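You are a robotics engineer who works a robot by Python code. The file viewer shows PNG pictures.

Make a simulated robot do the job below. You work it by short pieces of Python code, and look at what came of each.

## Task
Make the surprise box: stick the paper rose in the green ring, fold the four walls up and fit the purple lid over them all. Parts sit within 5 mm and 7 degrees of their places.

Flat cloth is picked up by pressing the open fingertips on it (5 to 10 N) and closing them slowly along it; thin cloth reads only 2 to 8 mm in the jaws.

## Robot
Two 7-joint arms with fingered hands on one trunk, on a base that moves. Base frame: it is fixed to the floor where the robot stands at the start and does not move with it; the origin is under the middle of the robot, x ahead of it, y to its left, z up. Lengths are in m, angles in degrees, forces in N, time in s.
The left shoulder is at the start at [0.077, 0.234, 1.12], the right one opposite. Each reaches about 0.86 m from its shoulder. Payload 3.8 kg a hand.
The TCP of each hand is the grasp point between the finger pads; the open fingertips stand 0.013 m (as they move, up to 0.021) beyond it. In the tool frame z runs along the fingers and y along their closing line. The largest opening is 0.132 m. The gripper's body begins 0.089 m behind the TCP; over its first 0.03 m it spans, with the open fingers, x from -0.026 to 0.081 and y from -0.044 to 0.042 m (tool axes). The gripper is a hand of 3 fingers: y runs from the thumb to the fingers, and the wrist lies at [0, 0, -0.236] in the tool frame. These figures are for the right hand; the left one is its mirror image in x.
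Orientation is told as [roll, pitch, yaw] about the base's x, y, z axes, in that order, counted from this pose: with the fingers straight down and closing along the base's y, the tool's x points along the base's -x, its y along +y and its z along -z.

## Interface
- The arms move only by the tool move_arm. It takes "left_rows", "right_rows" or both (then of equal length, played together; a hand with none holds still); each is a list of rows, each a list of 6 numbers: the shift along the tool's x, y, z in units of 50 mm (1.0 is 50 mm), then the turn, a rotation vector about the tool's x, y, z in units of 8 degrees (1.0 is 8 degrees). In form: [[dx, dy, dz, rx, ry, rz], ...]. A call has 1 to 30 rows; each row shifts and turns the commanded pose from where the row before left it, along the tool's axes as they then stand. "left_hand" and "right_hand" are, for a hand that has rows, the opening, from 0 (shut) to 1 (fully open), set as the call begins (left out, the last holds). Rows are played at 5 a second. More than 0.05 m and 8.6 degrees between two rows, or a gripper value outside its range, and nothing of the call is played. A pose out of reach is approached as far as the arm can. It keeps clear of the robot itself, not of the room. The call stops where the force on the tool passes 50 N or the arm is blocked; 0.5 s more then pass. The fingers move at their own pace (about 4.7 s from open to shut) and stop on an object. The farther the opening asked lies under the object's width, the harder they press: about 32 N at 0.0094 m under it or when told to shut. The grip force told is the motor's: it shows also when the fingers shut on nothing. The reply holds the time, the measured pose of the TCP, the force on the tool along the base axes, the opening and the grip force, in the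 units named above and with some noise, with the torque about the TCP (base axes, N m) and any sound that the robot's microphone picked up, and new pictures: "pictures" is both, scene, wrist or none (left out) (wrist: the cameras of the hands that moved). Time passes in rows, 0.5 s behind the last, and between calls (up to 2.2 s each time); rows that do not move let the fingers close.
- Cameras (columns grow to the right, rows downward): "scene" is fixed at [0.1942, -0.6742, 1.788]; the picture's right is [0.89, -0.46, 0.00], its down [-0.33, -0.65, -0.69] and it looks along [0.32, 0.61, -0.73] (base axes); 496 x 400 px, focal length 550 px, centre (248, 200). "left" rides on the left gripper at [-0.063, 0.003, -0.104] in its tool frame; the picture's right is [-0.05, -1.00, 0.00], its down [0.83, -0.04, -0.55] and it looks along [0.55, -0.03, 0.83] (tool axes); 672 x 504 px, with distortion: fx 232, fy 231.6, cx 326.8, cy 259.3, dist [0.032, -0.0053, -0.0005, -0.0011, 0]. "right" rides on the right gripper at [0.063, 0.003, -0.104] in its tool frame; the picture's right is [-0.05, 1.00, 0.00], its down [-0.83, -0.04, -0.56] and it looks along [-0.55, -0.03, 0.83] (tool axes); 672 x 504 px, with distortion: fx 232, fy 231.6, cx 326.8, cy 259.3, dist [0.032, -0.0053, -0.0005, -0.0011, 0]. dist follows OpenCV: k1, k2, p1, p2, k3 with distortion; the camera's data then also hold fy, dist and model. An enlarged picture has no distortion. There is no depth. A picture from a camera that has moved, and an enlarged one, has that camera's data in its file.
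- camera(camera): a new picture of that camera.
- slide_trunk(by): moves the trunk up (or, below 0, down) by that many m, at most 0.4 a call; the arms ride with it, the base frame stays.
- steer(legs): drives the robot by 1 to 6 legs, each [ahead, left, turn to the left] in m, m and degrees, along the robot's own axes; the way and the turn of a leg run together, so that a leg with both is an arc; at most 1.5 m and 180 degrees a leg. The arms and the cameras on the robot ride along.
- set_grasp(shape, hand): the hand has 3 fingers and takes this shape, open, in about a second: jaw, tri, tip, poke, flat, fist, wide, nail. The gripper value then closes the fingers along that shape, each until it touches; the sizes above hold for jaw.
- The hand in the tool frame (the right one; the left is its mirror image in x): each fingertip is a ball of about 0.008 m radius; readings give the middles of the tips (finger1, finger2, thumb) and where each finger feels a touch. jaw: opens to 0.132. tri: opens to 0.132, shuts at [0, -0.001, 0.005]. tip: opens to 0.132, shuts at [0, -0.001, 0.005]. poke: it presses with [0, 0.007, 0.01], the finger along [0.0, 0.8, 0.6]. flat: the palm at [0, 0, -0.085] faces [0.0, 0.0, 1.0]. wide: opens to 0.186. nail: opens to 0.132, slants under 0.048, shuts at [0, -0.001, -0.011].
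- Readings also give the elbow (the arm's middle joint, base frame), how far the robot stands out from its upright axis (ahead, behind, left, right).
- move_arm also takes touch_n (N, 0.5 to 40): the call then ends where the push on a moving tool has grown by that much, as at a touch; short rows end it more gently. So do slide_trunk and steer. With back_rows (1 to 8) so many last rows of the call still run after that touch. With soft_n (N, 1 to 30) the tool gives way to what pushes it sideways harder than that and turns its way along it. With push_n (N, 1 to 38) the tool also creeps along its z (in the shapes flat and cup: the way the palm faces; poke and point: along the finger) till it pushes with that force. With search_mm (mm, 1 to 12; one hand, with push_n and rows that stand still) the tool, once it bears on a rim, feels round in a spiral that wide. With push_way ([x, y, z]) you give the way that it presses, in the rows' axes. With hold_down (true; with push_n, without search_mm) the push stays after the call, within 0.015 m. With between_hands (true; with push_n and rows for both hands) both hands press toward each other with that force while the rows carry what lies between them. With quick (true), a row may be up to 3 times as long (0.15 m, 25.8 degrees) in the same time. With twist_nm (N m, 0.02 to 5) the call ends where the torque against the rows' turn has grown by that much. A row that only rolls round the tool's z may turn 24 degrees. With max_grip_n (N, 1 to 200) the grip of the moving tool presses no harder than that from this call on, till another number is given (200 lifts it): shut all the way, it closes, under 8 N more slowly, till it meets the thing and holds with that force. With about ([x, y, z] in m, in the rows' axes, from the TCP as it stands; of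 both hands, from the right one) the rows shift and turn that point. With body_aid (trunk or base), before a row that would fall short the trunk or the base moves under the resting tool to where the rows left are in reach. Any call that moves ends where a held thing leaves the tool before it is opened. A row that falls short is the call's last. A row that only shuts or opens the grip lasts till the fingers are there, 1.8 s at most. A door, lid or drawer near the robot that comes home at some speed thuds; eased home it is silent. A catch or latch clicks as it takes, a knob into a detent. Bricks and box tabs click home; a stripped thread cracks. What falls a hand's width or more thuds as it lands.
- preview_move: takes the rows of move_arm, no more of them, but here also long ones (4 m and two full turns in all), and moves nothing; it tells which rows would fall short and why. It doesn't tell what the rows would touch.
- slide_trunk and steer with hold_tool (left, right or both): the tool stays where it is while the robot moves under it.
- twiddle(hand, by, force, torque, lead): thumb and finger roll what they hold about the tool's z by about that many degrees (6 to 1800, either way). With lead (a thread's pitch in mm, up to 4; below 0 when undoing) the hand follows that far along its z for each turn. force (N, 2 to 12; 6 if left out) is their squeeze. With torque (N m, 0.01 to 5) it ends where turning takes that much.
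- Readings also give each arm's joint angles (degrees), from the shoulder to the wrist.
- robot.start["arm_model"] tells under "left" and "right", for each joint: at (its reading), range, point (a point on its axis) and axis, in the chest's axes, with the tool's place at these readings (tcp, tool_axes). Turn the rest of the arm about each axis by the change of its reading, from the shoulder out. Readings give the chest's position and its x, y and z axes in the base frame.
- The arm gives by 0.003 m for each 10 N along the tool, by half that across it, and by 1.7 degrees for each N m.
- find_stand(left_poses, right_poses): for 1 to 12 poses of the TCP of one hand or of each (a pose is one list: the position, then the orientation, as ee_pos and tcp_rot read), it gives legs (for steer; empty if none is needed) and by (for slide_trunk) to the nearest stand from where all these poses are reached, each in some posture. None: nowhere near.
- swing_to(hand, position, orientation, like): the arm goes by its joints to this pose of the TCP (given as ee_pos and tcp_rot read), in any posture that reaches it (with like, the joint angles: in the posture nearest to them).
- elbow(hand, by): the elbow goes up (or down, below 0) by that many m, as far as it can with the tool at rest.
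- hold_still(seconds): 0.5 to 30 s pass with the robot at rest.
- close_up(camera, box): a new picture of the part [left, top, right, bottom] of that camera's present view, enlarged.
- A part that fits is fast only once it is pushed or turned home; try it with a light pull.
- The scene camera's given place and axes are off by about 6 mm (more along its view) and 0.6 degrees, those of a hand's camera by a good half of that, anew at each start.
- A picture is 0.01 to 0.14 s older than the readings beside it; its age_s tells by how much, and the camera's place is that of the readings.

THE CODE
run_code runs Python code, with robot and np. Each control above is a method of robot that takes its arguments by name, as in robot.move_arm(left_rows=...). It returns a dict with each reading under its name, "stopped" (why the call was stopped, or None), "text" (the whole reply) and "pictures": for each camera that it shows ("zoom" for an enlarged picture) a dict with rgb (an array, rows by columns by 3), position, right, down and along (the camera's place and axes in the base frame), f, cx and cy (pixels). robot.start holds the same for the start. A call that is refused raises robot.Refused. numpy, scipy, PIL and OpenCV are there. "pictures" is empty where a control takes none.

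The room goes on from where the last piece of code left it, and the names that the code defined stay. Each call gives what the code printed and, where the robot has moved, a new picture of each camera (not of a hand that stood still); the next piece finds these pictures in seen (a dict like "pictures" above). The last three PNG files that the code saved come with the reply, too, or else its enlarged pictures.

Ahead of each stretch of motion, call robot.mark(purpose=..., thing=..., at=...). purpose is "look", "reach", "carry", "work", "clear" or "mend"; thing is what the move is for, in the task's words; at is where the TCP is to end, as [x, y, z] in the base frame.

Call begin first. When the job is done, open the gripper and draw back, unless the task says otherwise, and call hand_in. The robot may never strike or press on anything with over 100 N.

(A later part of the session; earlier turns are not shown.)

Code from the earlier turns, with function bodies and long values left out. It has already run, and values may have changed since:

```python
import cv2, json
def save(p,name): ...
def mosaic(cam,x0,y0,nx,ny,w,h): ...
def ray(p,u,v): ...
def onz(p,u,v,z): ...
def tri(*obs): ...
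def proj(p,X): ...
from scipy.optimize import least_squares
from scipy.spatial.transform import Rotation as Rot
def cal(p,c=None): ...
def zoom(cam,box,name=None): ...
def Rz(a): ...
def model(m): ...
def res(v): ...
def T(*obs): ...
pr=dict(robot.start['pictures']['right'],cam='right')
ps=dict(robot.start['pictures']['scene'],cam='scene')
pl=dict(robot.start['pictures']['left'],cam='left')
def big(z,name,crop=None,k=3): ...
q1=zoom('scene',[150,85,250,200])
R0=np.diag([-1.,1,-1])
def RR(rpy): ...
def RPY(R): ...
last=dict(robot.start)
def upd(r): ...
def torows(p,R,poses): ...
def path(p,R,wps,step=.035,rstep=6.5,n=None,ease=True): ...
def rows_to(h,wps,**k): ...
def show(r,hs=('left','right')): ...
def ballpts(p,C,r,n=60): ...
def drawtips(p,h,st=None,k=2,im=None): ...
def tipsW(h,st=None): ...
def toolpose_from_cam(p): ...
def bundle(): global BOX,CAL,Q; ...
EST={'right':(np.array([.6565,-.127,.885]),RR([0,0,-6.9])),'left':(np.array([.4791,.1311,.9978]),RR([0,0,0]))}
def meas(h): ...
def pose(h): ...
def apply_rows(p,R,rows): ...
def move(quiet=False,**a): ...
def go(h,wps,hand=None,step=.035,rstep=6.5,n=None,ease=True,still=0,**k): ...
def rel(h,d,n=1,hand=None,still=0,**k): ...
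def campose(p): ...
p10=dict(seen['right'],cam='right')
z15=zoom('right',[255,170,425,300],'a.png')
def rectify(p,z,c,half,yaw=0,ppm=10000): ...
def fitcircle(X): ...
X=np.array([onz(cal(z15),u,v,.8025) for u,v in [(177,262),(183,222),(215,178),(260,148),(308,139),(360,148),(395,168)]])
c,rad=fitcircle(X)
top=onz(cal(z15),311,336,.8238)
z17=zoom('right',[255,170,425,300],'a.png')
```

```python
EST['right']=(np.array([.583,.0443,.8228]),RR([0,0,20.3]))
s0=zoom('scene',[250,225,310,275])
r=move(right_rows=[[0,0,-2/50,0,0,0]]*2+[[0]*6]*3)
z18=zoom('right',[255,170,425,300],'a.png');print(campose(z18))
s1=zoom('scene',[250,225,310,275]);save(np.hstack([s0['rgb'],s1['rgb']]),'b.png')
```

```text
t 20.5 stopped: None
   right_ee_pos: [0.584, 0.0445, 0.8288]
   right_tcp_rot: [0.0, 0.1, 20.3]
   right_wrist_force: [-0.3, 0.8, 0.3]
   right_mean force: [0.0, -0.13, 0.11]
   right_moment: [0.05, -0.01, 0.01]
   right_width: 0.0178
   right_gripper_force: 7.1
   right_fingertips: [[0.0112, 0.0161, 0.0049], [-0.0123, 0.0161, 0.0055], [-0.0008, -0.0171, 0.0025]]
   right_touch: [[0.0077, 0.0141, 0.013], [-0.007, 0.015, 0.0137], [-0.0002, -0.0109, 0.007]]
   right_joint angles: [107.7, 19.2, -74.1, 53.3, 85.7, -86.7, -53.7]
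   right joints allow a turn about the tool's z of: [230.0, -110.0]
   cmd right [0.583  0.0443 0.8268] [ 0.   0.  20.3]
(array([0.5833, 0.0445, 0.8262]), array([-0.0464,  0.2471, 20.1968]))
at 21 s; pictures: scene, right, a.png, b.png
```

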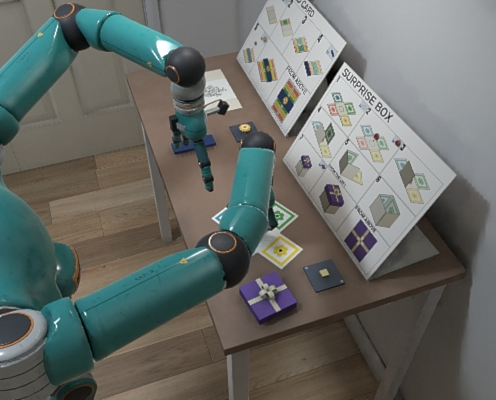

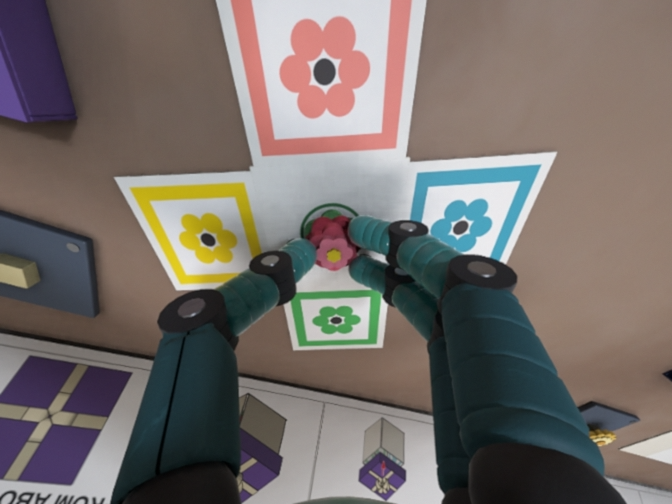

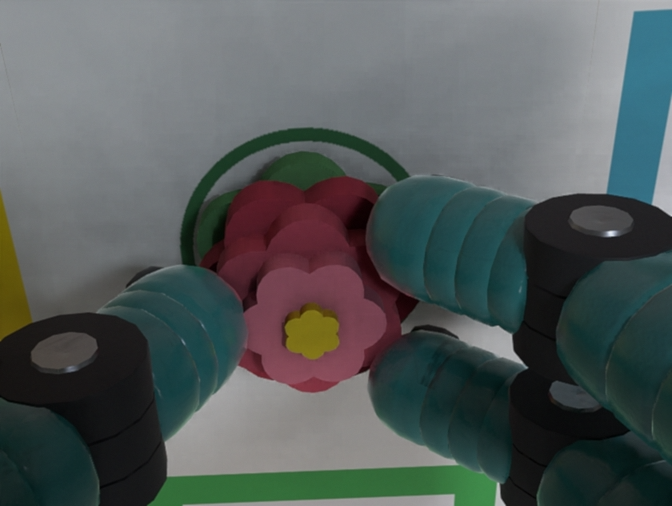

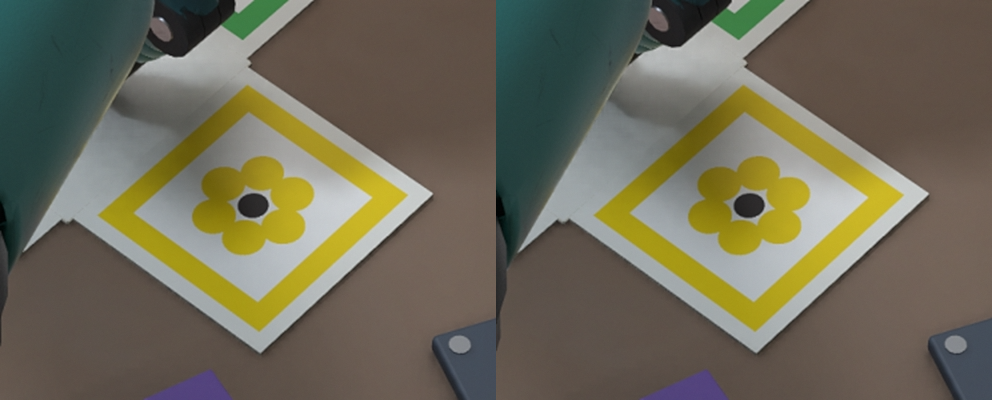

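```python
b2=zoom('scene',[352,120,405,166]);big(b2,'a.png',k=3)
b3=zoom('scene',[370,130,384,142]);b4=zoom('scene',[391,137,405,149]);save(np.hstack([b3['rgb'],b4['rgb']]),'b.png')
print(r['text'])
```

```text
t: 20.5
left_ee_pos: [0.4785, 0.1308, 0.9987]
left_tcp_rot: [-0.1, 0.0, 0.0]
left_wrist_force: [0.0, -0.2, 0.4]
left_mean force: [-0.21, 0.19, -0.2]
left_moment: [0.0, 0.0, -0.01]
left_width: 0.132
left_gripper_force: 0.1
left_shape: jaw
left_fingertips: [[-0.0125, 0.0742, 0.0048], [0.0124, 0.0746, 0.0048], [-0.0001, -0.0757, 0.0046]]
left_joint angles: [121.6, 63.0, -77.7, 103.6, -72.5, 92.1, -22.1]
left_elbow: [0.3419, 0.3951, 1.2141]
right_ee_pos: [0.584, 0.0445, 0.8288]
right_tcp_rot: [0.0, 0.1, 20.3]
right_wrist_force: [-0.3, 0.8, 0.3]
right_mean force: [0.0, -0.13, 0.11]
right_moment: [0.05, -0.01, 0.01]
right_width: 0.0178
right_gripper_force: 7.1
right_shape: jaw
right_fingertips: [[0.0112, 0.0161, 0.0049], [-0.0123, 0.0161, 0.0055], [-0.0008, -0.0171, 0.0025]]
right_touch: [[0.0077, 0.0141, 0.013], [-0.007, 0.015, 0.0137], [-0.0002, -0.0109, 0.007]]
right_joint angles: [107.7, 19.2, -74.1, 53.3, 85.7, -86.7, -53.7]
right_elbow: [0.3963, -0.1854, 1.0854]
right joints allow a turn about the tool's z of: [230.0, -110.0]
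trunk travel left (down, up): [-0.406, 0.076]
robot x, y, heading: [-0.0033, -0.0027, -0.1]
stands out: [0.635, 0.28, 0.46, 0.305]
chest position: [0.0311, -0.0, 1.1065]
chest axes: [[0.9205, 0.0, -0.3908], [0.0, 1.0, 0.0], [0.3908, 0.0, 0.9205]]
at 21 s; pictures: a.png, b.png
```

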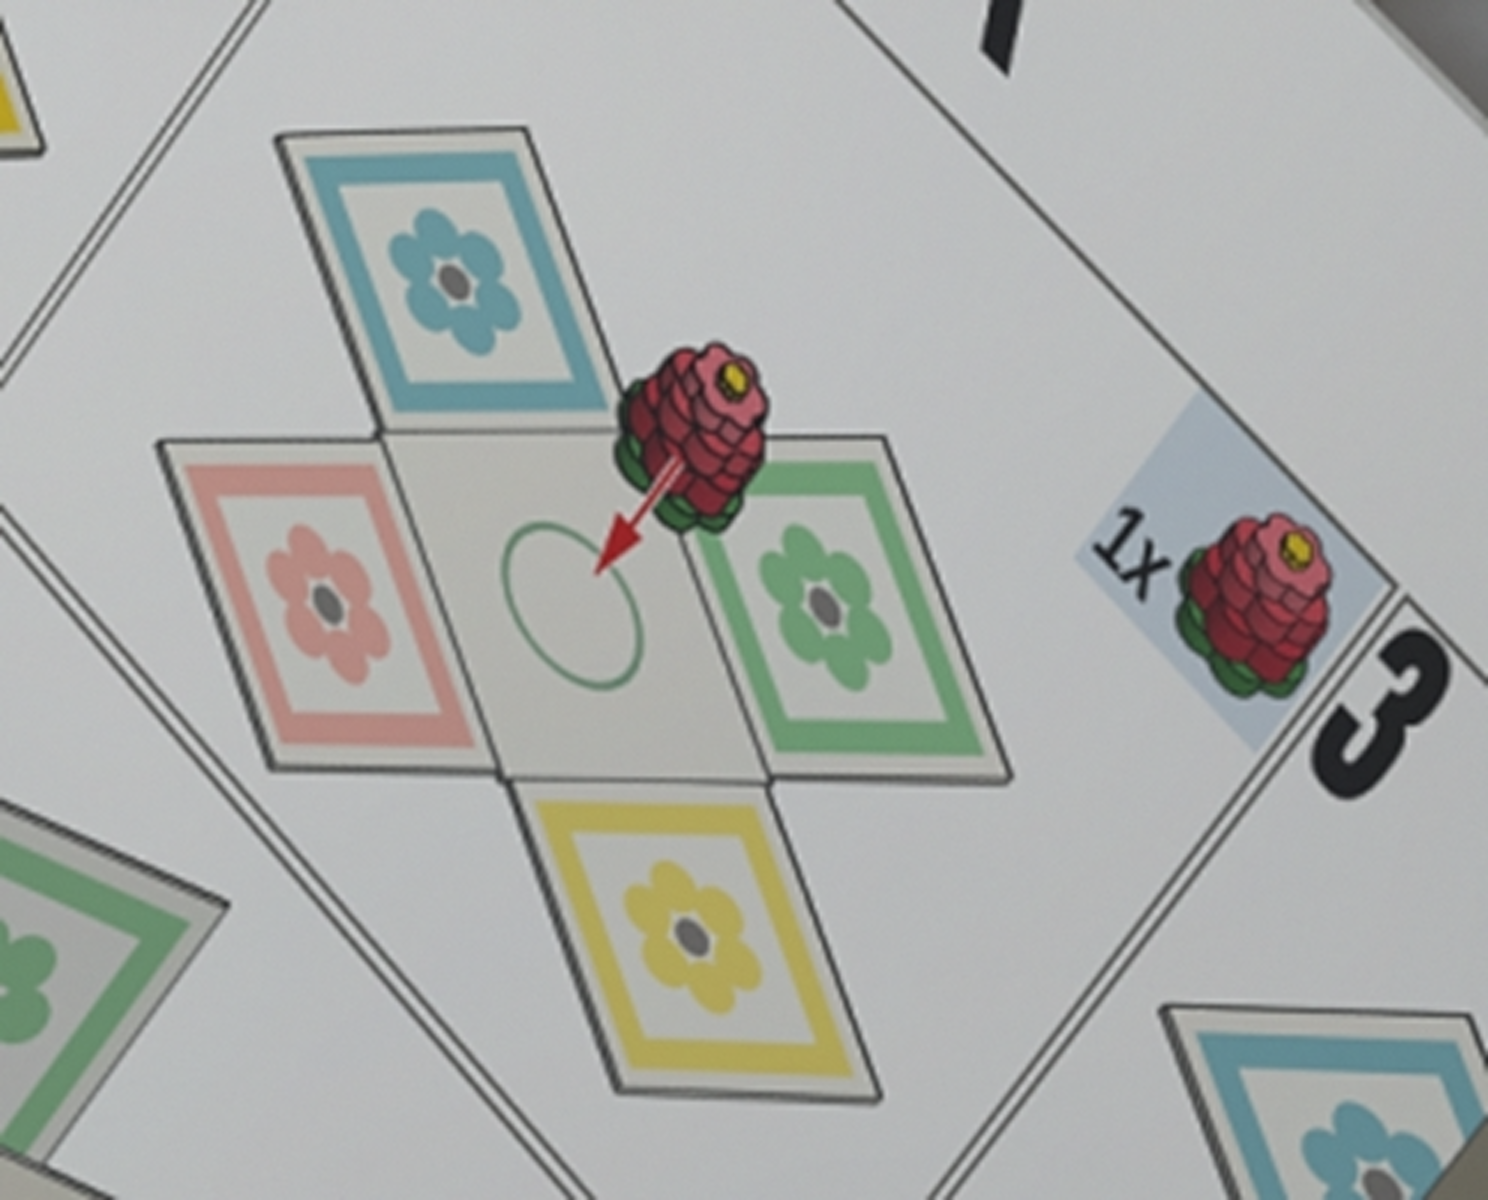

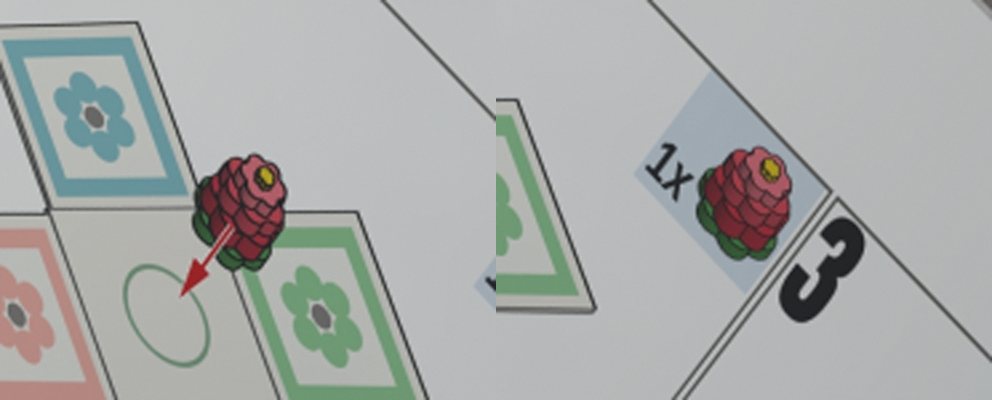

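```python
robot.mark(purpose='mend',thing='paper rose',at=[.584,.0447,.821])
r=go('right',[([.5835,.0445,.836],None),([.584,.0447,.828],None),([.584,.0447,.8215],None)],step=.006)
r=move(right_rows=[[0]*6]*18,push_n=16)
z19=zoom('right',[255,170,425,300],'a.png');print(campose(z19))
```

```text
t 21.9 stopped: None
   right_ee_pos: [0.5854, 0.0449, 0.8231]
   right_tcp_rot: [0.0, 0.2, 20.3]
   right_wrist_force: [-1.3, 0.4, 2.4]
   right_moment: [-0.01, 0.05, -0.01]
   right_width: 0.0178
   right_gripper_force: 7.3
   right_fingertips: [[0.0112, 0.0161, 0.0049], [-0.0123, 0.0161, 0.0055], [-0.0008, -0.0171, 0.0025]]
   right_touch: [[0.0077, 0.0136, 0.0141], [-0.0071, 0.0142, 0.0141], [-0.0003, -0.0117, 0.0073]]
   right_joint angles: [107.3, 18.5, -74.0, 52.0, 85.3, -86.4, -54.4]
   right joints allow a turn about the tool's z of: [230.0, -110.0]
   cmd right [0.584  0.0447 0.8215] [ 0.   0.  20.3]
t 25.7 stopped: None
   right_ee_pos: [0.5859, 0.045, 0.8215]
   right_tcp_rot: [0.1, -0.4, 20.6]
   right_wrist_force: [-2.2, -2.8, 16.9]
   right_mean force: [-1.59, -2.01, 15.01]
   right_moment: [-0.02, 0.07, 0.02]
   right_width: 0.0193
   right_gripper_force: 10.0
   right_fingertips: [[0.0112, 0.0161, 0.0049], [-0.0123, 0.0161, 0.0055], [0.0003, -0.0165, 0.0026]]
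   right_touch: [[0.0085, 0.0141, 0.0126], [-0.0069, 0.0153, 0.0125], [0.0, -0.0112, 0.0052]]
   right_joint angles: [107.0, 18.5, -73.8, 52.1, 84.9, -86.1, -54.6]
   right joints allow a turn about the tool's z of: [230.0, -110.0]
   cmd right [0.5859 0.045  0.8215] [ 0.1 -0.4 20.6]
(array([0.5852, 0.0455, 0.8215]), array([ 0.0061, -0.1764, 20.4739]))
at 26 s; pictures: scene, right, a.png
```

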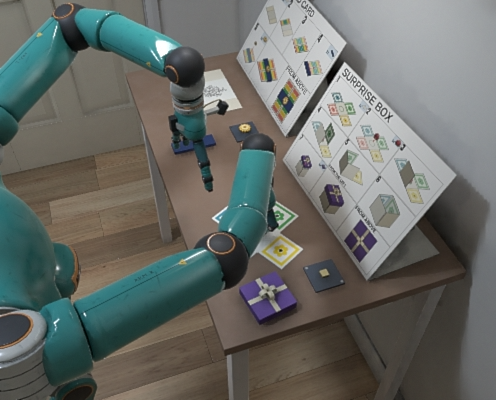

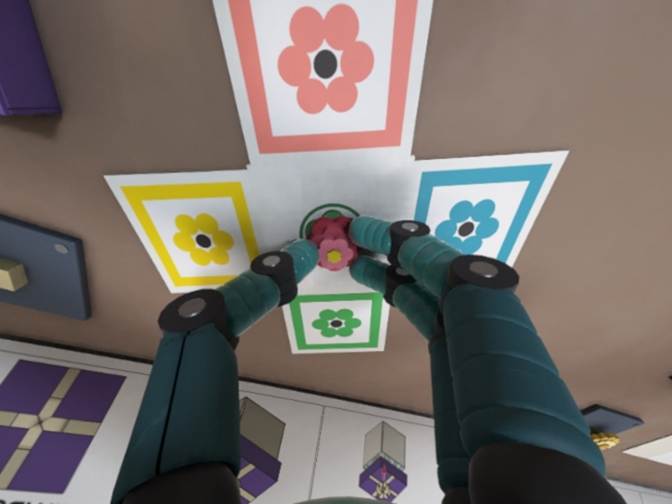

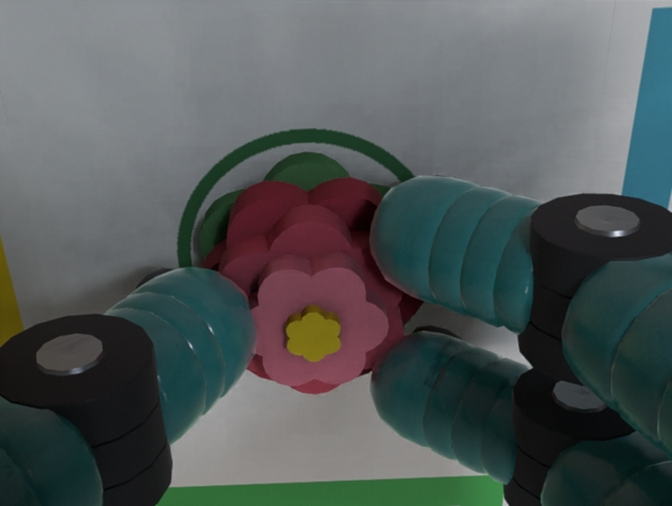

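```python
robot.mark(purpose='work',thing='paper rose',at=[.585,.045,.826])
ims=[]
for i,d in enumerate([7,1.5,1,1,1,1,1]):
    r=move(right_rows=[[0,0,-d/50,0,0,0]]+[[0]*6]*2,quiet=True)
    z=zoom('right',[290,190,380,280]);ims.append(z['rgb'][:,100:560])
    print(d,r['right_ee_pos'],campose(z)[0],r.get('right_mean force'),r['right_wrist_force'],r['right_gripper_force'],r['stopped'],r.get('sound'))
    if r['right_mean force'][2]<-1.0 or campose(z)[0][2]>.8255: break
save(np.hstack(ims[:3]),'a.png')
if len(ims)>3: save(np.hstack(ims[3:]),'b.png')
print(r['text'])
```

```text
7 [0.5858, 0.0447, 0.8235] [0.5859 0.0443 0.8226] [-0.42, -0.68, 4.13] [-0.6, -0.3, 4.5] 10.0 None None
1.5 [0.5858, 0.0447, 0.8236] [0.5859 0.0444 0.8228] [-0.26, -0.38, 2.16] [1.0, 0.5, 2.0] 7.6 None None
1 [0.5858, 0.0447, 0.8239] [0.5853 0.0439 0.8227] [0.09, -0.14, 0.57] [-0.1, 0.2, 0.4] 6.8 None None
1 [0.5852, 0.0455, 0.8254] [0.5855 0.0455 0.8246] [0.17, 0.26, 0.17] [0.5, 0.2, 0.4] 6.9 None None
1 [0.5852, 0.0455, 0.8272] [0.5855 0.0437 0.8247] [0.08, 0.09, -0.07] [0.4, 0.6, 0.6] 7.1 None None
1 [0.5858, 0.0436, 0.8268] [0.5854 0.0451 0.8265] [0.13, 0.28, -0.12] [1.1, -0.9, 0.0] 7.3 None None
t: 30.5
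left_ee_pos: [0.4804, 0.1316, 0.9986]
left_tcp_rot: [-0.1, 0.0, 0.0]
left_wrist_force: [-0.3, -0.4, 1.1]
left_mean force: [0.02, -0.28, 0.1]
left_moment: [-0.04, -0.01, 0.0]
left_width: 0.132
left_gripper_force: 0.0
left_shape: jaw
left_fingertips: [[-0.0125, 0.0742, 0.0048], [0.0124, 0.0746, 0.0048], [-0.0001, -0.0757, 0.0046]]
left_joint angles: [121.6, 63.0, -77.7, 103.6, -72.5, 92.1, -22.1]
left_elbow: [0.3419, 0.3951, 1.2141]
right_ee_pos: [0.5858, 0.0436, 0.8268]
right_tcp_rot: [0.1, -0.2, 20.6]
right_wrist_force: [1.1, -0.9, 0.0]
right_mean force: [0.13, 0.28, -0.12]
right_moment: [-0.02, 0.0, -0.01]
right_width: 0.0169
right_gripper_force: 7.3
right_shape: jaw
right_fingertips: [[0.0123, 0.0155, 0.0062], [-0.0117, 0.0159, 0.0053], [0.0002, -0.0164, 0.0033]]
right_touch: [[0.0068, 0.0145, 0.0139], [-0.0069, 0.0148, 0.0139], [0.0007, -0.01, 0.0055]]
right_joint angles: [107.4, 18.9, -73.4, 52.7, 84.9, -86.8, -54.2]
right_elbow: [0.3967, -0.1848, 1.0824]
right joints allow a turn about the tool's z of: [230.0, -110.0]
trunk travel left (down, up): [-0.406, 0.076]
robot x, y, heading: [-0.0033, -0.0027, -0.1]
stands out: [0.636, 0.28, 0.46, 0.306]
chest position: [0.0312, 0.0005, 1.1068]
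chest axes: [[0.9205, 0.0, -0.3909], [0.0, 1.0, 0.0], [0.3909, 0.0, 0.9205]]
at 31 s; pictures: scene, right, a.png, b.png
```

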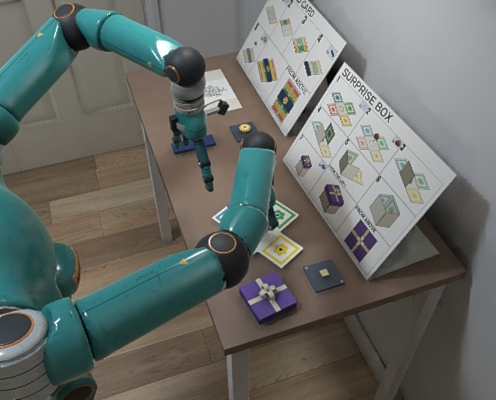

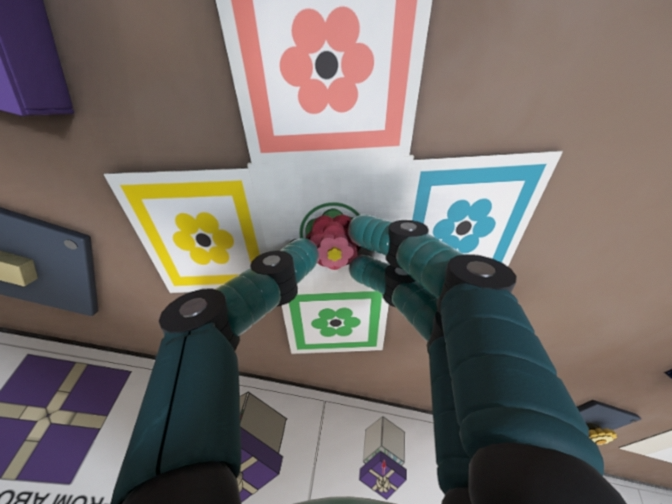

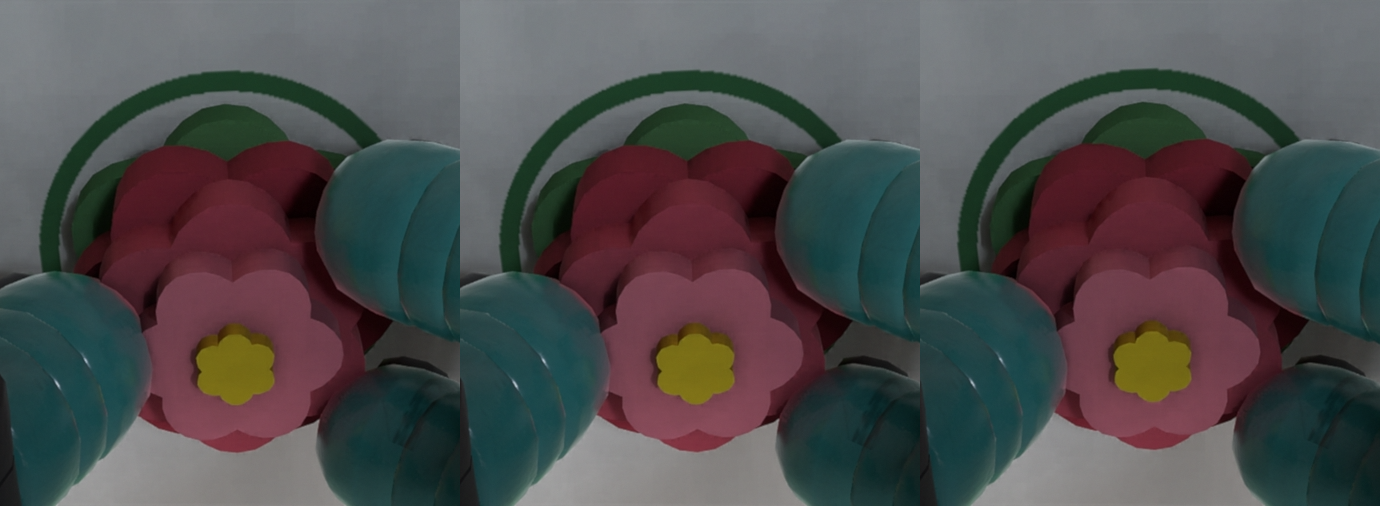

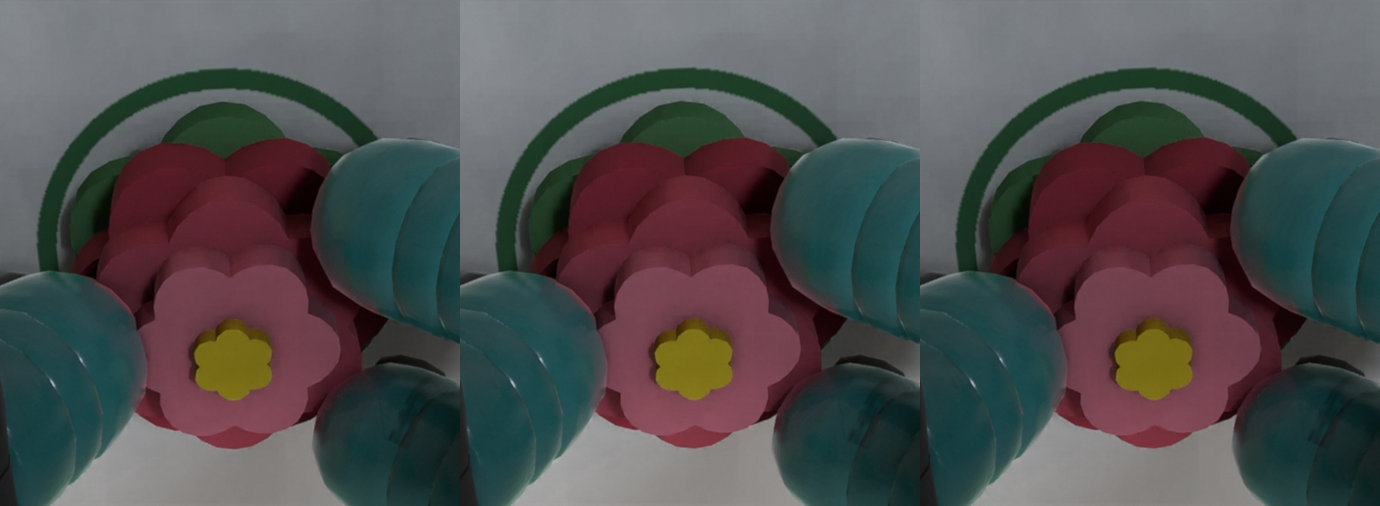

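```python
s2=zoom('scene',[250,225,310,275]);save(np.hstack([s0['rgb'],s2['rgb']]),'a.png')
l2=zoom('left',[290,0,560,200],'b.png')
z20=zoom('right',[90,0,590,370],'c.png')
```

```text
at 31 s; pictures: a.png, b.png, c.png
```

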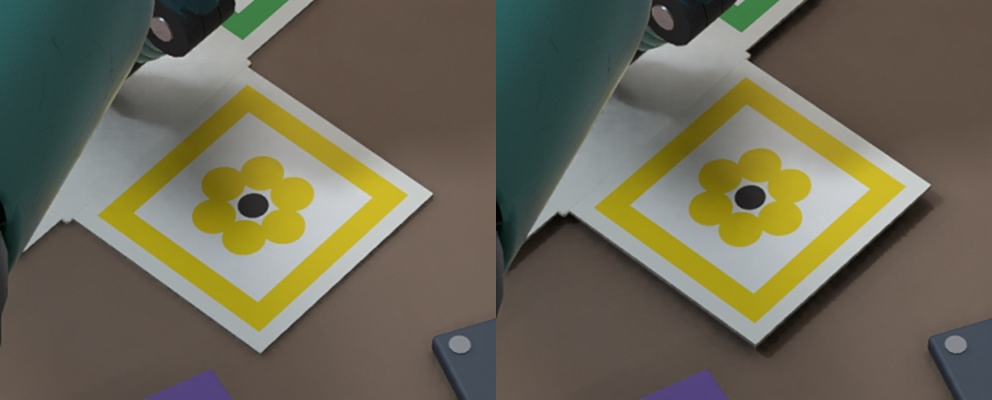

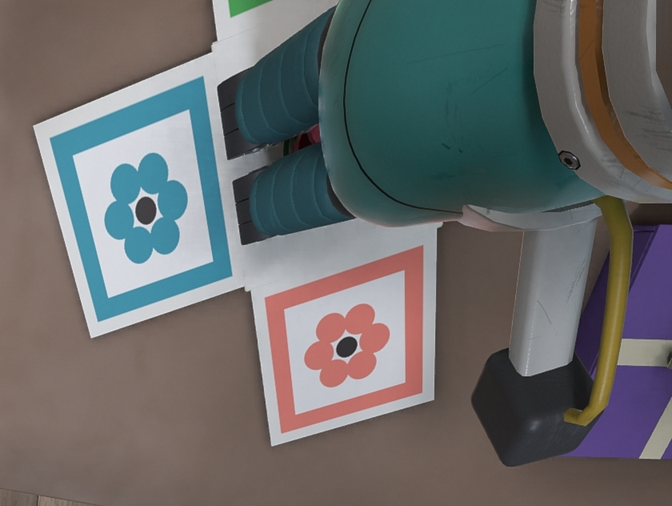

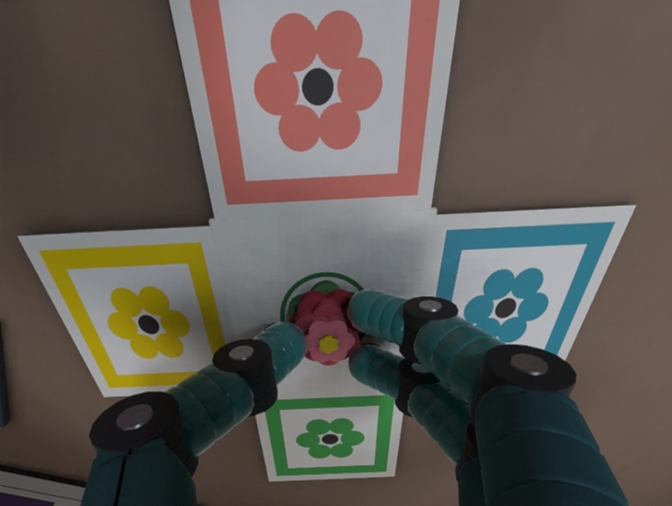

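```python
def intool(p,u,v,x):
    P0,rpy=campose(p);R=RR(rpy);o,d=ray(cal(p),u,v);o=R.T@(o-P0);d=R.T@d
    return (o+d*(x-o[0])/d[0])*1000
print('right, on rose (26 mm)')
for n,uv,x in [('th dip',(263,260),.011),('th pip',(181,310),.0125),('f1 dip',(419,227),.0215),('f1 pip',(494,270),.023)]: print(n,intool(p10,*uv,x).round(1))
print('right open')
for n,uv,x in [('th dip',(166,266),.011),('th pip',(149,320),.0125),('f1 dip',(514,228),.0215),('f1 pip',(553,282),.023)]: print(n,intool(pr,*uv,x).round(1))
print('left open')
for n,uv,x in [('th dip',(484,260),-.011),('th pip',(500,310),-.0125),('f1 dip',(158,224),-.0215),('f1 pip',(127,270),-.023)]: print(n,intool(pl,*uv,x).round(1))
print('band',[onz(cal(pl),*q,z) for q,z in [((42,106),.812),((83,111),.812),((92,115),.801),((45,0),.812)]])
print('plate2',[onz(cal(ps),*q,.806) for q in [(229,127),(252,121),(260,135),(237,141)]])
print('board',[onz(cal(ps),*q,.801) for q in [(368,280),(284,163),(286,137)]])
# the block on the left hand
for uv in [(280,215),(327,205),(303,328),(290,290)]:
    u=(uv[0]/2-q1['cx']) if False else None
qq=zoom('scene',[150,85,250,200])
for uv in [(280,215),(327,205),(303,328),(345,320)]:
    o,d=ray(cal(qq),uv[0]/2,uv[1]/2);print([(o+d*(y-o[1])/d[1]-EST['left'][0]).round(3) for y in (.131,.11,.15)])
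big(zoom('scene',[215,120,315,240]),'a.png',k=2)
```

```text
right, on rose (26 mm)
th dip [ 11.  -29.7 -19.2]
th pip [ 12.5 -48.1 -48. ]
f1 dip [ 21.5  33.7 -16.4]
f1 pip [ 23.   43.4 -47.8]
right open
th dip [ 11.  -69.4 -20.7]
th pip [ 12.5 -55.6 -51.6]
f1 dip [ 21.5  66.2 -21.2]
f1 pip [ 23.   54.1 -53.5]
left open
th dip [-11.  -66.9 -20.1]
th pip [-12.5 -53.3 -52. ]
f1 dip [-21.5  67.9 -21.8]
f1 pip [-23.   56.9 -53.3]
band [array([0.5222, 0.4244, 0.812 ]), array([0.5206, 0.3859, 0.812 ]), array([0.5167, 0.3879, 0.801 ]), array([0.5996, 0.3754, 0.812 ])]
plate2 [array([0.6942, 0.4231, 0.806 ]), array([0.7644, 0.4177, 0.806 ]), array([0.7559, 0.3528, 0.806 ]), array([0.6877, 0.3588, 0.806 ])]
board [array([ 0.7409, -0.1811,  0.801 ]), array([0.762 , 0.2279, 0.801 ]), array([0.8193, 0.3177, 0.801 ])]
[array([-0.043, -0.   ,  0.143]), array([-0.049, -0.021,  0.16 ]), array([-0.037,  0.019,  0.127])]
[array([-0.029, -0.   ,  0.141]), array([-0.036, -0.021,  0.158]), array([-0.023,  0.019,  0.126])]
[array([-0.041, -0.   ,  0.102]), array([-0.047, -0.021,  0.12 ]), array([-0.035,  0.019,  0.086])]
[array([-0.028, -0.   ,  0.1  ]), array([-0.035, -0.021,  0.118]), array([-0.022,  0.019,  0.084])]
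at 31 s; pictures: a.png
```

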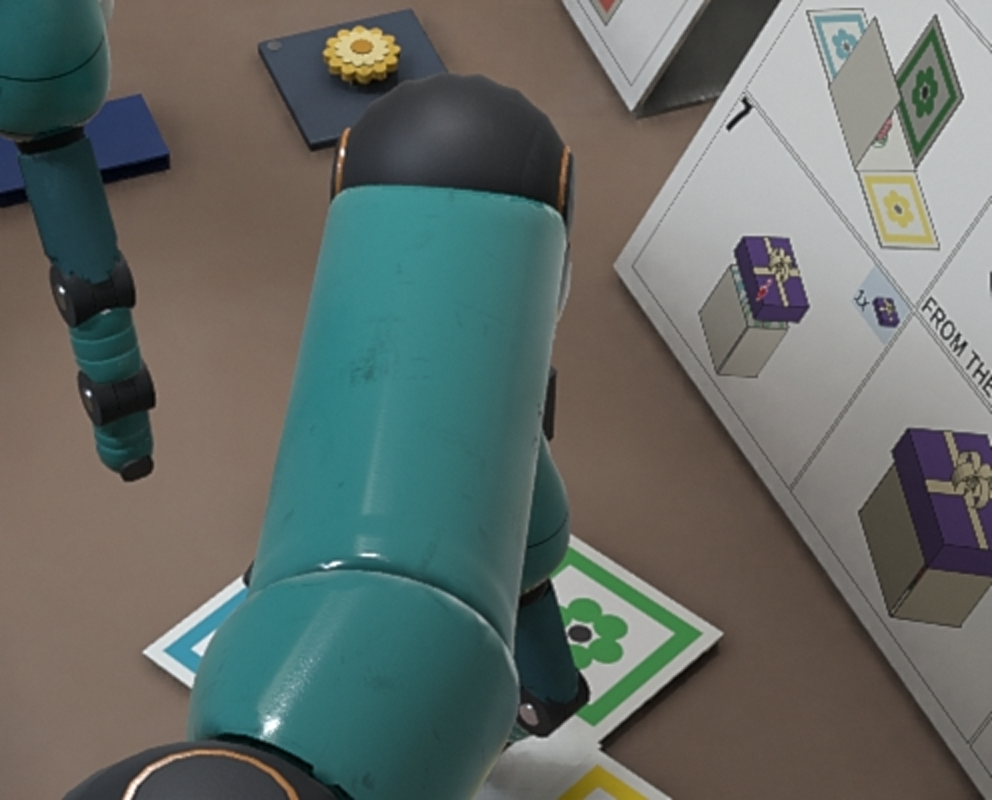

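```python
X=np.array([onz(cal(z19),u,v,.8025) for u,v in [(178,262),(183,220),(215,168),(260,137),(310,128),(365,139),(405,166)]])
c,rad=fitcircle(X);top=onz(cal(z19),314,338,.8238);print(c,rad,top[:2]-c)
EST['right']=(np.array([.5855,.0446,.8265]),RR([0,0,20.5]))
TAB=.8012
TH=np.array([0,-.0755,.0045])
def Lrot(az,pitch,roll):
    return Rz(az)@Rot.from_euler('y',pitch-90,degrees=True).as_matrix()@R0@Rot.from_euler('z',roll,degrees=True).as_matrix()
RL=Lrot(-7,27,10)
d=RL@np.array([0,-.29,.957]);print('thumb dir',np.degrees(np.arctan2(d[1],d[0])),np.degrees(np.arcsin(-d[2])),'y',RL[:,1],'x',RL[:,0],RPY(RL))
def caps(h,opening):
    s=1 if h=='right' else -1
    if opening=='open':
        th=[(-75.5,4.5),(-68,-20.5),(-54.5,-52),(-30,-98)];f=[(74,5),(67,-21.5),(55.5,-53.5),(30,-98)]
    else:
        th=[(-21,4.2),(-29.7,-19.2),(-48,-48),(-30,-98)];f=[(21,5.5),(33.7,-16.4),(43.4,-48),(30,-98)]
    S=[]
    def seg(a,b,r0,r1,n=6):
        for t in np.linspace(0,1,n): S.append([*(np.array(a)*(1-t)+np.array(b)*t),r0*(1-t)+r1*t])
    for x,ch,rs in ((0,th,(9,11,13,14)),(12,f,(8,10,12,13)),(-12,f,(8,10,12,13))):
        for i in range(3): seg((x,*ch[i]),(x,*ch[i+1]),rs[i],rs[i+1])
    seg((0,-18,-112),(0,18,-112),28,28,4);seg((0,-14,-135),(0,14,-135),30,30,3);seg((0,0,-160),(0,0,-236),42,45,5)
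    seg((s*66,3,-108),(s*66,3,-108),22,22,1);seg((s*60,0,-122),(s*35,0,-140),14,14,4);seg((-s*36,0,-105),(-s*36,0,-140),13,13,4)
    return np.array(S)/1000
def wsph(h,op,p,R):
    S=caps(h,op);return np.c_[p+S[:,:3]@R.T,S[:,3]]
def clear(A,B): return (np.linalg.norm(A[:,None,:3]-B[None,:,:3],axis=2)-A[:,None,3]-B[None,:,3]).min()
def Lpose(thumb,R=None):
    R=RL if R is None else R
    return (np.array(thumb)-R@TH,R)
C0=np.array([.584,.0452]);YAW=20.45
def bw(x,y,z,yaw=None,c=None): 
    c=C0 if c is None else c
    return np.array([c[0],c[1],z])+Rz(YAW if yaw is None else yaw)@np.array([x,y,0])
pre=Lpose(bw(-.135,.015,TAB+.02))
wl=[(np.array([.44,.115,.92]),Lrot(-4,55,5)),pre]
PL=path(*pose('left'),wl)
Rs=wsph('right','rose',*pose('right'))
print(len(PL),[round(clear(wsph('left','open',*q),Rs),3) for q in PL],[(lambda S:round((S[:,2]-S[:,3]).min()-TAB,3))(wsph('left','open',*q)) for q in PL])
ZB=.8027+.035
def stroke(az,th,rho,d,s,zb=None):
    # az: outward direction of the wall in the unturned box frame; thumb centre
    zb=ZB if zb is None else zb
    t=np.radians(th);r=.0403+rho*np.cos(t)+d*np.sin(t);h=rho*np.sin(t)-d*np.cos(t)
    v=Rz(az)@np.array([r,s,0]);return bw(v[0],v[1],zb+h)
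st=[Lpose(stroke(180,t,.065-.012*max(t,0)/90,.0103,-.01)) for t in range(-10,95,10)]
Rs=wsph('right','rose',np.array([.5855,.0446,.8168+.035]),RR([0,0,20.5]))
print([round(clear(wsph('left','open',*q),Rs),3) for q in st],[(lambda S:round((S[:,2]-S[:,3]).min()-TAB,3))(wsph('left','open',*q)) for q in st])
rows=torows(*pose('left'),PL+st);rr=[[0.]*6]*(len(PL)-1)+[[0,0,-.5,0,0,0]]+[[0.]*6]*len(st)
print(robot.preview_move(left_rows=rows,right_rows=rr)['text'])
```

```text
[0.5846 0.0451] 0.01928028293414805 [0.0006 0.0004]
thumb dir -25.991385644560285 28.642187041386823 y [0.1983 0.9679 0.1547] x [-0.4226  0.2268 -0.8775] [ 18.8193 -61.3387 -28.2258]
14 [np.float64(0.043), np.float64(0.047), np.float64(0.05), np.float64(0.052), np.float64(0.055), np.float64(0.058), np.float64(0.061), np.float64(0.065), np.float64(0.07), np.float64(0.076), np.float64(0.083), np.float64(0.09), np.float64(0.088), np.float64(0.084)] [np.float64(0.178), np.float64(0.171), np.float64(0.162), np.float64(0.152), np.float64(0.14), np.float64(0.126), np.float64(0.112), np.float64(0.096), np.float64(0.079), np.float64(0.063), np.float64(0.047), np.float64(0.032), np.float64(0.02), np.float64(0.011)]
[np.float64(0.074), np.float64(0.074), np.float64(0.073), np.float64(0.07), np.float64(0.069), np.float64(0.061), np.float64(0.051), np.float64(0.043), np.float64(0.035), np.float64(0.03), np.float64(0.028)] [np.float64(0.006), np.float64(0.017), np.float64(0.028), np.float64(0.039), np.float64(0.049), np.float64(0.058), np.float64(0.066), np.float64(0.072), np.float64(0.076), np.float64(0.079), np.float64(0.081)]
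left hand would fall short: row 9, 10, 12 (row 9: joint 4, 6 at its end (1 is at the shoulder); short by 0.008 m and 3.0 degrees; another posture of the arm reaches the last pose; with body_aid the robot looks for a place from which the rows are in reach)
left fingertips at the last pose, as now bent (base frame): [[0.569, 0.179, 0.925], [0.558, 0.184, 0.904], [0.533, 0.037, 0.891]]
right fingertips at the last pose, as now bent (base frame): [[0.569, 0.056, 0.845], [0.591, 0.064, 0.847], [0.591, 0.03, 0.849]]
at 31 s; pictures: scene
```

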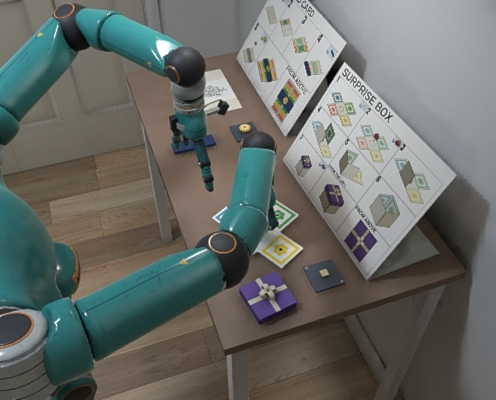

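```python
def prev(L=None,R=None):
    a={}
    if L is not None: a['left_rows']=torows(*pose('left'),L)
    if R is not None: a['right_rows']=torows(*pose('right'),R)
    return [l for l in robot.preview_move(**a)['text'].split('\n') if 'fingertips' not in l]
for az,pit,rol,mid,n in [(-7,27,10,[.46,.125,.90],18),(-7,27,10,[.47,.125,.89],20),(-12,30,10,[.47,.125,.89],18),(-15,32,10,[.47,.125,.89],18),(-7,33,10,[.47,.125,.89],16)]:
    R_=Lrot(az,pit,rol)
    pre=Lpose(bw(-.128,.02,TAB+.02),R_)
    PL=path(*pose('left'),[(np.array(mid),Lrot(az/2,60,5)),pre],n=n)
    st=[Lpose(stroke(180,t,.065-.012*max(t,0)/90,.0103,-.01),R_) for t in range(-10,95,20)]
    Rs=wsph('right','rose',*pose('right'))
    print(az,pit,rol,min(clear(wsph('left','open',*q),Rs) for q in PL).round(3),prev(PL+st))
```

```text
-7 27 10 0.036 ['left hand would fall short: row 24 (row 24: joint 3, 5 at its end (1 is at the shoulder); short by 0.011 m and 1.0 degrees; another posture of the arm reaches the last pose; with body_aid the robot looks for a place from which the rows are in reach)']
-7 27 10 0.029 ['left hand would fall short: row 26 (row 26: joint 3, 5 at its end (1 is at the shoulder); short by 0.011 m and 1.0 degrees; another posture of the arm reaches the last pose; with body_aid the robot looks for a place from which the rows are in reach)']
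-12 30 10 0.032 ['left hand would fall short: row 15, 16, 17 (row 15: joint 5 at its end (1 is at the shoulder); short by 0.005 m and 2.0 degrees; another posture of the arm reaches the last pose; with body_aid the robot looks for a place from which the rows are in reach)']
-15 32 10 0.033 ['left hand would fall short: row 16, 17, 18 (row 16: joint 5 at its end (1 is at the shoulder); short by 0.006 m and 3.0 degrees; another posture of the arm reaches the last pose; with body_aid the robot looks for a place from which the rows are in reach)']
-7 33 10 0.03 ['every row is in reach']
at 31 s; pictures: scene
```

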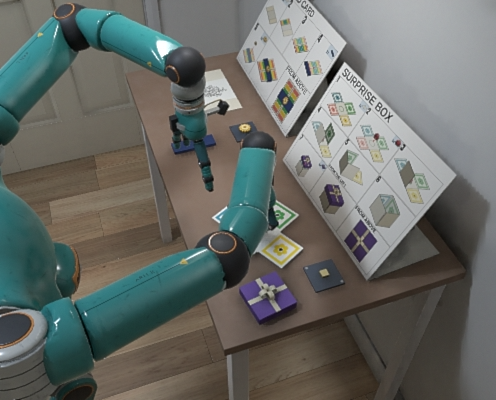

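```python
AM=robot.start['arm_model']
def rodr(a,t):
    K=np.array([[0,-a[2],a[1]],[a[2],0,-a[0]],[-a[1],a[0],0]]);return np.eye(3)+np.sin(t)*K+(1-np.cos(t))*K@K
def fk(h,q):
    m=AM[h];R=np.eye(3);t=np.zeros(3);J=[]
    for i in range(7):
        a=np.array(m['axis'][i]);a=a/np.linalg.norm(a);p=np.array(m['point'][i]);J.append(R@p+t)
        Ri=rodr(a,np.radians(q[i]-m['at'][i]));t=t+R@(p-Ri@p);R=R@Ri
    Rc=np.array(last['chest axes']).T;pc=np.array(last['chest position'])
    return pc+Rc@(R@np.array(m['tcp'])+t),Rc@R@np.array(m['tool_axes']).T,np.array(J)@Rc.T+pc
print(fk('right',last['right_joint angles'])[0],RPY(fk('right',last['right_joint angles'])[1]))
def ik(h,p,R,q0,w=.01):
    rg=np.array(AM[h]['range']);mid=rg.mean(1);hw=(rg[:,1]-rg[:,0])/2
    def f(q):
        P_,R_,_=fk(h,q);E=R.T@R_
        return np.r_[(P_-p)*10,[E[2,1]-E[1,2],E[0,2]-E[2,0],E[1,0]-E[0,1]],w*np.exp(-(hw-abs(q-mid))/15)]
    s=least_squares(f,q0,max_nfev=40);q=s.x
    return q,(hw-abs(q-mid)).min(),np.abs(s.fun[:6]).max()
for az,pit in [(-7,27),(-7,33),(-7,38),(0,33),(-20,35),(-35,35)]:
    R_=Lrot(az,pit,10);print(az,pit)
    q=np.array([100,60,-90,130,-130,90,-20.])
    for nm,th in [('r0',bw(-.128,.02,TAB+.02)),('r90',stroke(180,97,.05,.0103,-.01)),('b0',bw(-.02,.13,TAB+.02)),('b90',stroke(90,97,.05,.0103,.01))]:
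        q,mg,e=ik('left',*Lpose(th,R_),q);print('  ',nm,q.round(0),round(mg),round(e,4),fk('left',q)[2][3].round(2))
```

```text
[0.5859 0.0449 0.8269] [-0.0478 -0.1405 20.4662]
-7 27
   r0 [ 133.   22. -144.  137. -164.   92.   67.] 0 0.0004 [0.38 0.18 1.21]
   r90 [ 131.   52. -129.  133. -168.   76.   35.] -4 0.0005 [0.36 0.34 1.23]
   b0 [  27.   54.  -22.  132. -178.   61.  -45.] -14 0.0145 [0.13 0.48 0.89]
   b90 [  76.   67.  -65.  132. -171.   74.  -13.] -7 0.0009 [0.29 0.47 1.04]
-7 33
   r0 [ 132.   32. -138.  138. -164.   85.   55.] 0 0.0003 [0.39 0.23 1.21]
   r90 [ 120.   60. -111.  132. -159.   73.   17.] 5 0.0003 [0.35 0.39 1.19]
   b0 [  33.   59.  -25.  132. -169.   66.  -43.] -5 0.0021 [0.16 0.5  0.92]
   b90 [  76.   66.  -60.  130. -160.   75.  -19.] 4 0.0005 [0.29 0.47 1.04]
-7 38
   r0 [ 127.   41. -129.  138. -161.   81.   42.] 3 0.0002 [0.39 0.29 1.2 ]
   r90 [ 115.   63. -102.  130. -151.   71.    7.] 13 0.0001 [0.35 0.41 1.17]
   b0 [  38.   61.  -27.  132. -161.   69.  -43.] 3 0.0003 [0.18 0.5  0.94]
   b90 [  60.   52.  -34.  127. -156.   85.  -42.] 8 0.001 [0.28 0.44 0.95]
0 33
   r0 [ 130.   29. -133.  137. -154.   91.   58.] 7 0.0001 [0.39 0.22 1.2 ]
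   r90 [ 130.   52. -121.  132. -153.   78.   30.] 11 0.0001 [0.36 0.34 1.23]
   b0 [  58.   74.  -59.  135. -175.   74.  -11.] -11 0.0027 [0.23 0.51 1.02]
   b90 [ 113.   66. -104.  132. -158.   76.   12.] 6 0.0002 [0.34 0.42 1.17]
-20 35
   r0 [  56.   54.  -54.  137. -173.   76.  -33.] -9 0.0009 [0.26 0.45 0.93]
   r90 [  59.   50.  -34.  127. -155.   75.  -51.] 9 0.0001 [0.27 0.43 0.94]
   b0 [  30.   53.  -13.  126. -149.   57.  -71.] 15 0.0001 [0.15 0.48 0.9 ]
   b90 [  54.   54.  -27.  124. -149.   69.  -58.] 15 0.0002 [0.25 0.45 0.94]
-35 35
   r0 [  46.   52.  -38.  131. -156.   60.  -61.] 8 0.001 [0.22 0.45 0.91]
   r90 [  60.   55.  -33.  120. -138.   59.  -69.] 24 0.0 [0.27 0.45 0.96]
   b0 [  37.   67.  -22.  116. -126.   39.  -86.] 28 0.0 [0.17 0.52 0.96]
   b90 [  57.   60.  -30.  115. -130.   53.  -76.] 29 0.0 [0.25 0.47 0.97]
at 31 s; pictures: none, as the robot has not moved
```

```python
WAZ={'red':180,'green':0,'blue':90,'yellow':270}
def walldist(S,name,th,rot,zb):
    Rw=Rz(YAW+rot+WAZ[name]);X=(S[:,:3]-[C0[0],C0[1],zb])@Rw
    t=np.radians(th);r=X[:,0]-.0403;rho=r*np.cos(t)+X[:,2]*np.sin(t);d=r*np.sin(t)-X[:,2]*np.cos(t)
    D=np.c_[np.maximum(np.maximum(-rho,rho-.0696),0),np.maximum(abs(X[:,1])-.038,0),np.maximum(np.maximum(-d,d-.0013),0)]
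    return np.linalg.norm(D,axis=1)-S[:,3]
for az,pit,rol,off,s in [(-35,30,25,0,-.028),(-35,28,20,-15,-.022),(-35,28,10,-30,-.015),(-40,28,10,-30,-.02),(-45,28,10,-40,-.015)]:
    R_=Lrot(az,pit,rol);d=R_@np.array([0,-.29,.957])
    st=[Lpose(stroke(180+off,t,.064-.012*max(t,0)/90,.0103,s),R_) for t in (-8,0,15,30,45,60,75,90,97)]
    t0=st[0][0]+R_@TH-np.r_[d[:2]/np.linalg.norm(d[:2]),0]*.035
    pre=Lpose(t0,R_)
    PL=path(*pose('left'),[(np.array([.47,.15,.90]),Lrot(az*.55,57,rol/2)),pre])
    Rs0=wsph('right','rose',*pose('right'));Rs=wsph('right','rose',np.array([.5855,.0446,.8168+.035]),RR([0,0,20.5+off]))
    W=[wsph('left','open',*q) for q in st]
    print(az,pit,rol,off,'n',len(PL),'dir',np.degrees(np.arctan2(d[1],d[0])).round(),np.degrees(np.arcsin(-d[2])).round(),'path clr',min(clear(wsph('left','open',*q),Rs0) for q in PL).round(3),'hand clr',min(clear(w,Rs) for w in W).round(3),'blue',min(walldist(w,'blue',0,off,ZB).min() for w in W).round(3),'tab',min((w[:,2]-w[:,3]).min()-TAB for w in W).round(3))
    print('   red',[(round(walldist(w,'red',t,off,ZB).min()*1000,1),int(walldist(w,'red',t,off,ZB).argmin())) for w,t in zip(W,(0,0,15,30,45,60,75,90,97))])
    print('  ',prev(PL+st))
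```

```text
-35 30 25 0 n 17 dir -54.0 36.0 path clr 0.042 hand clr 0.012 blue 0.018 tab 0.008
   red [(np.float64(-2.2), 4), (np.float64(-8.0), 3), (np.float64(-7.7), 3), (np.float64(-6.6), 3), (np.float64(-4.7), 3), (np.float64(-2.4), 3), (np.float64(-0.1), 2), (np.float64(0.0), 0), (np.float64(0.0), 0)]
   ['every row is in reach']
-35 28 20 -15 n 17 dir -54.0 32.0 path clr 0.041 hand clr 0.018 blue 0.011 tab 0.008
   red [(np.float64(-5.0), 5), (np.float64(-8.9), 3), (np.float64(-7.3), 3), (np.float64(-5.2), 4), (np.float64(-2.6), 4), (np.float64(-0.0), 0), (np.float64(0.0), 0), (np.float64(0.0), 0), (np.float64(-0.0), 0)]
   ['every row is in reach']
-35 28 10 -30 n 16 dir -54.0 30.0 path clr 0.041 hand clr 0.021 blue 0.024 tab 0.008
   red [(np.float64(-1.4), 4), (np.float64(-5.9), 3), (np.float64(-4.7), 3), (np.float64(-2.5), 3), (np.float64(0.0), 0), (np.float64(-0.0), 0), (np.float64(0.0), 0), (np.float64(0.0), 0), (np.float64(0.0), 0)]
   ['every row is in reach']
-40 28 10 -30 n 16 dir -59.0 30.0 path clr 0.041 hand clr 0.019 blue 0.022 tab 0.008
   red [(np.float64(-2.4), 5), (np.float64(-6.7), 3), (np.float64(-5.4), 3), (np.float64(-3.2), 3), (np.float64(-0.4), 3), (np.float64(0.0), 0), (np.float64(0.0), 0), (np.float64(-0.0), 0), (np.float64(-0.0), 0)]
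   ['every row is in reach']
-45 28 10 -40 n 17 dir -64.0 30.0 path clr 0.04 hand clr 0.022 blue 0.024 tab 0.008
   red [(np.float64(-1.4), 4), (np.float64(-5.9), 3), (np.float64(-4.7), 3), (np.float64(-2.5), 3), (np.float64(0.0), 0), (np.float64(-0.0), 0), (np.float64(-0.0), 0), (np.float64(0.0), 0), (np.float64(-0.0), 0)]
   ['every row is in reach']
at 31 s; pictures: scene
```

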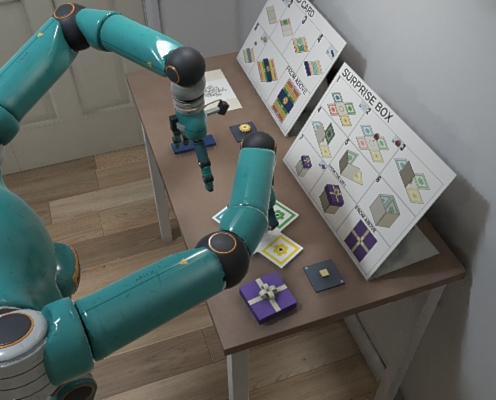

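```python
def fkp(h): 
    p,R,_=fk(h,last[h+'_joint angles']);U,_,Vt=np.linalg.svd(R);return p,U@Vt
robot.mark(purpose='reach',thing='paper rose (to hold the box by it)',at=[.5855,.0446,.8168])
EST['right']=(np.array([.5857,.0447,.8267]),RR([0,-.1,20.5]))
r=go('right',[([.585,.0445,.8228],RR([0,0,20.45]))],n=1,quiet=True);print(r['right_wrist_force'])
r=move(right_rows=[[0]*6]*4+[[0,0,3/50,0,0,0],[0,0,2/50,0,0,0],[0,0,1.2/50,0,0,0]],right_hand=.27);print(fkp('right')[0])
if r['right_wrist_force'][2]<2.5:
    r=rel('right',[0,0,0],n=3,hand=0,max_grip_n=11)
z21=zoom('right',[255,170,425,300],'a.png');print(campose(z21),fkp('right')[0])
```

```text
[-0.4, 0.5, 1.9]
t 33.7 stopped: None
   right_ee_pos: [0.5853, 0.0445, 0.8161]
   right_tcp_rot: [0.1, -0.2, 20.6]
   right_wrist_force: [0.3, 0.7, -0.1]
   right_moment: [-0.01, 0.03, -0.02]
   right_width: 0.0356
   right_gripper_force: 0.1
   right_fingertips: [[0.011, 0.0257, 0.005], [-0.0121, 0.0252, 0.0045], [0.001, -0.0267, 0.0039]]
   right_joint angles: [106.4, 18.4, -73.6, 52.3, 84.3, -85.9, -54.3]
   right joints allow a turn about the tool's z of: [230.0, -110.0]
   cmd right [0.585  0.0445 0.8166] [ 0.   0.  20.4]
[0.5849 0.0457 0.8155]
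t 35.3 stopped: None
   right_ee_pos: [0.5852, 0.0445, 0.8161]
   right_tcp_rot: [0.1, -0.2, 20.6]
   right_wrist_force: [0.1, -0.2, 0.0]
   right_mean force: [0.05, 0.09, 0.09]
   right_moment: [0.01, -0.03, -0.02]
   right_width: 0.025
   right_gripper_force: 10.9
   right_fingertips: [[0.0121, 0.0207, 0.0044], [-0.012, 0.02, 0.0053], [-0.0005, -0.0206, 0.0043]]
   right_touch: [[0.0092, 0.0163, 0.0056], [-0.0064, 0.016, 0.0049], [0.0009, -0.0142, 0.004]]
   right_joint angles: [106.4, 18.4, -73.6, 52.3, 84.3, -86.0, -54.3]
   right joints allow a turn about the tool's z of: [230.0, -110.0]
   cmd right [0.585  0.0445 0.8166] [ 0.   0.  20.4]
(array([0.5848, 0.0453, 0.8151]), array([ 0.008 ,  0.0166, 20.3549])) [0.5847 0.0453 0.8155]
at 35 s; pictures: scene, right, a.png
```

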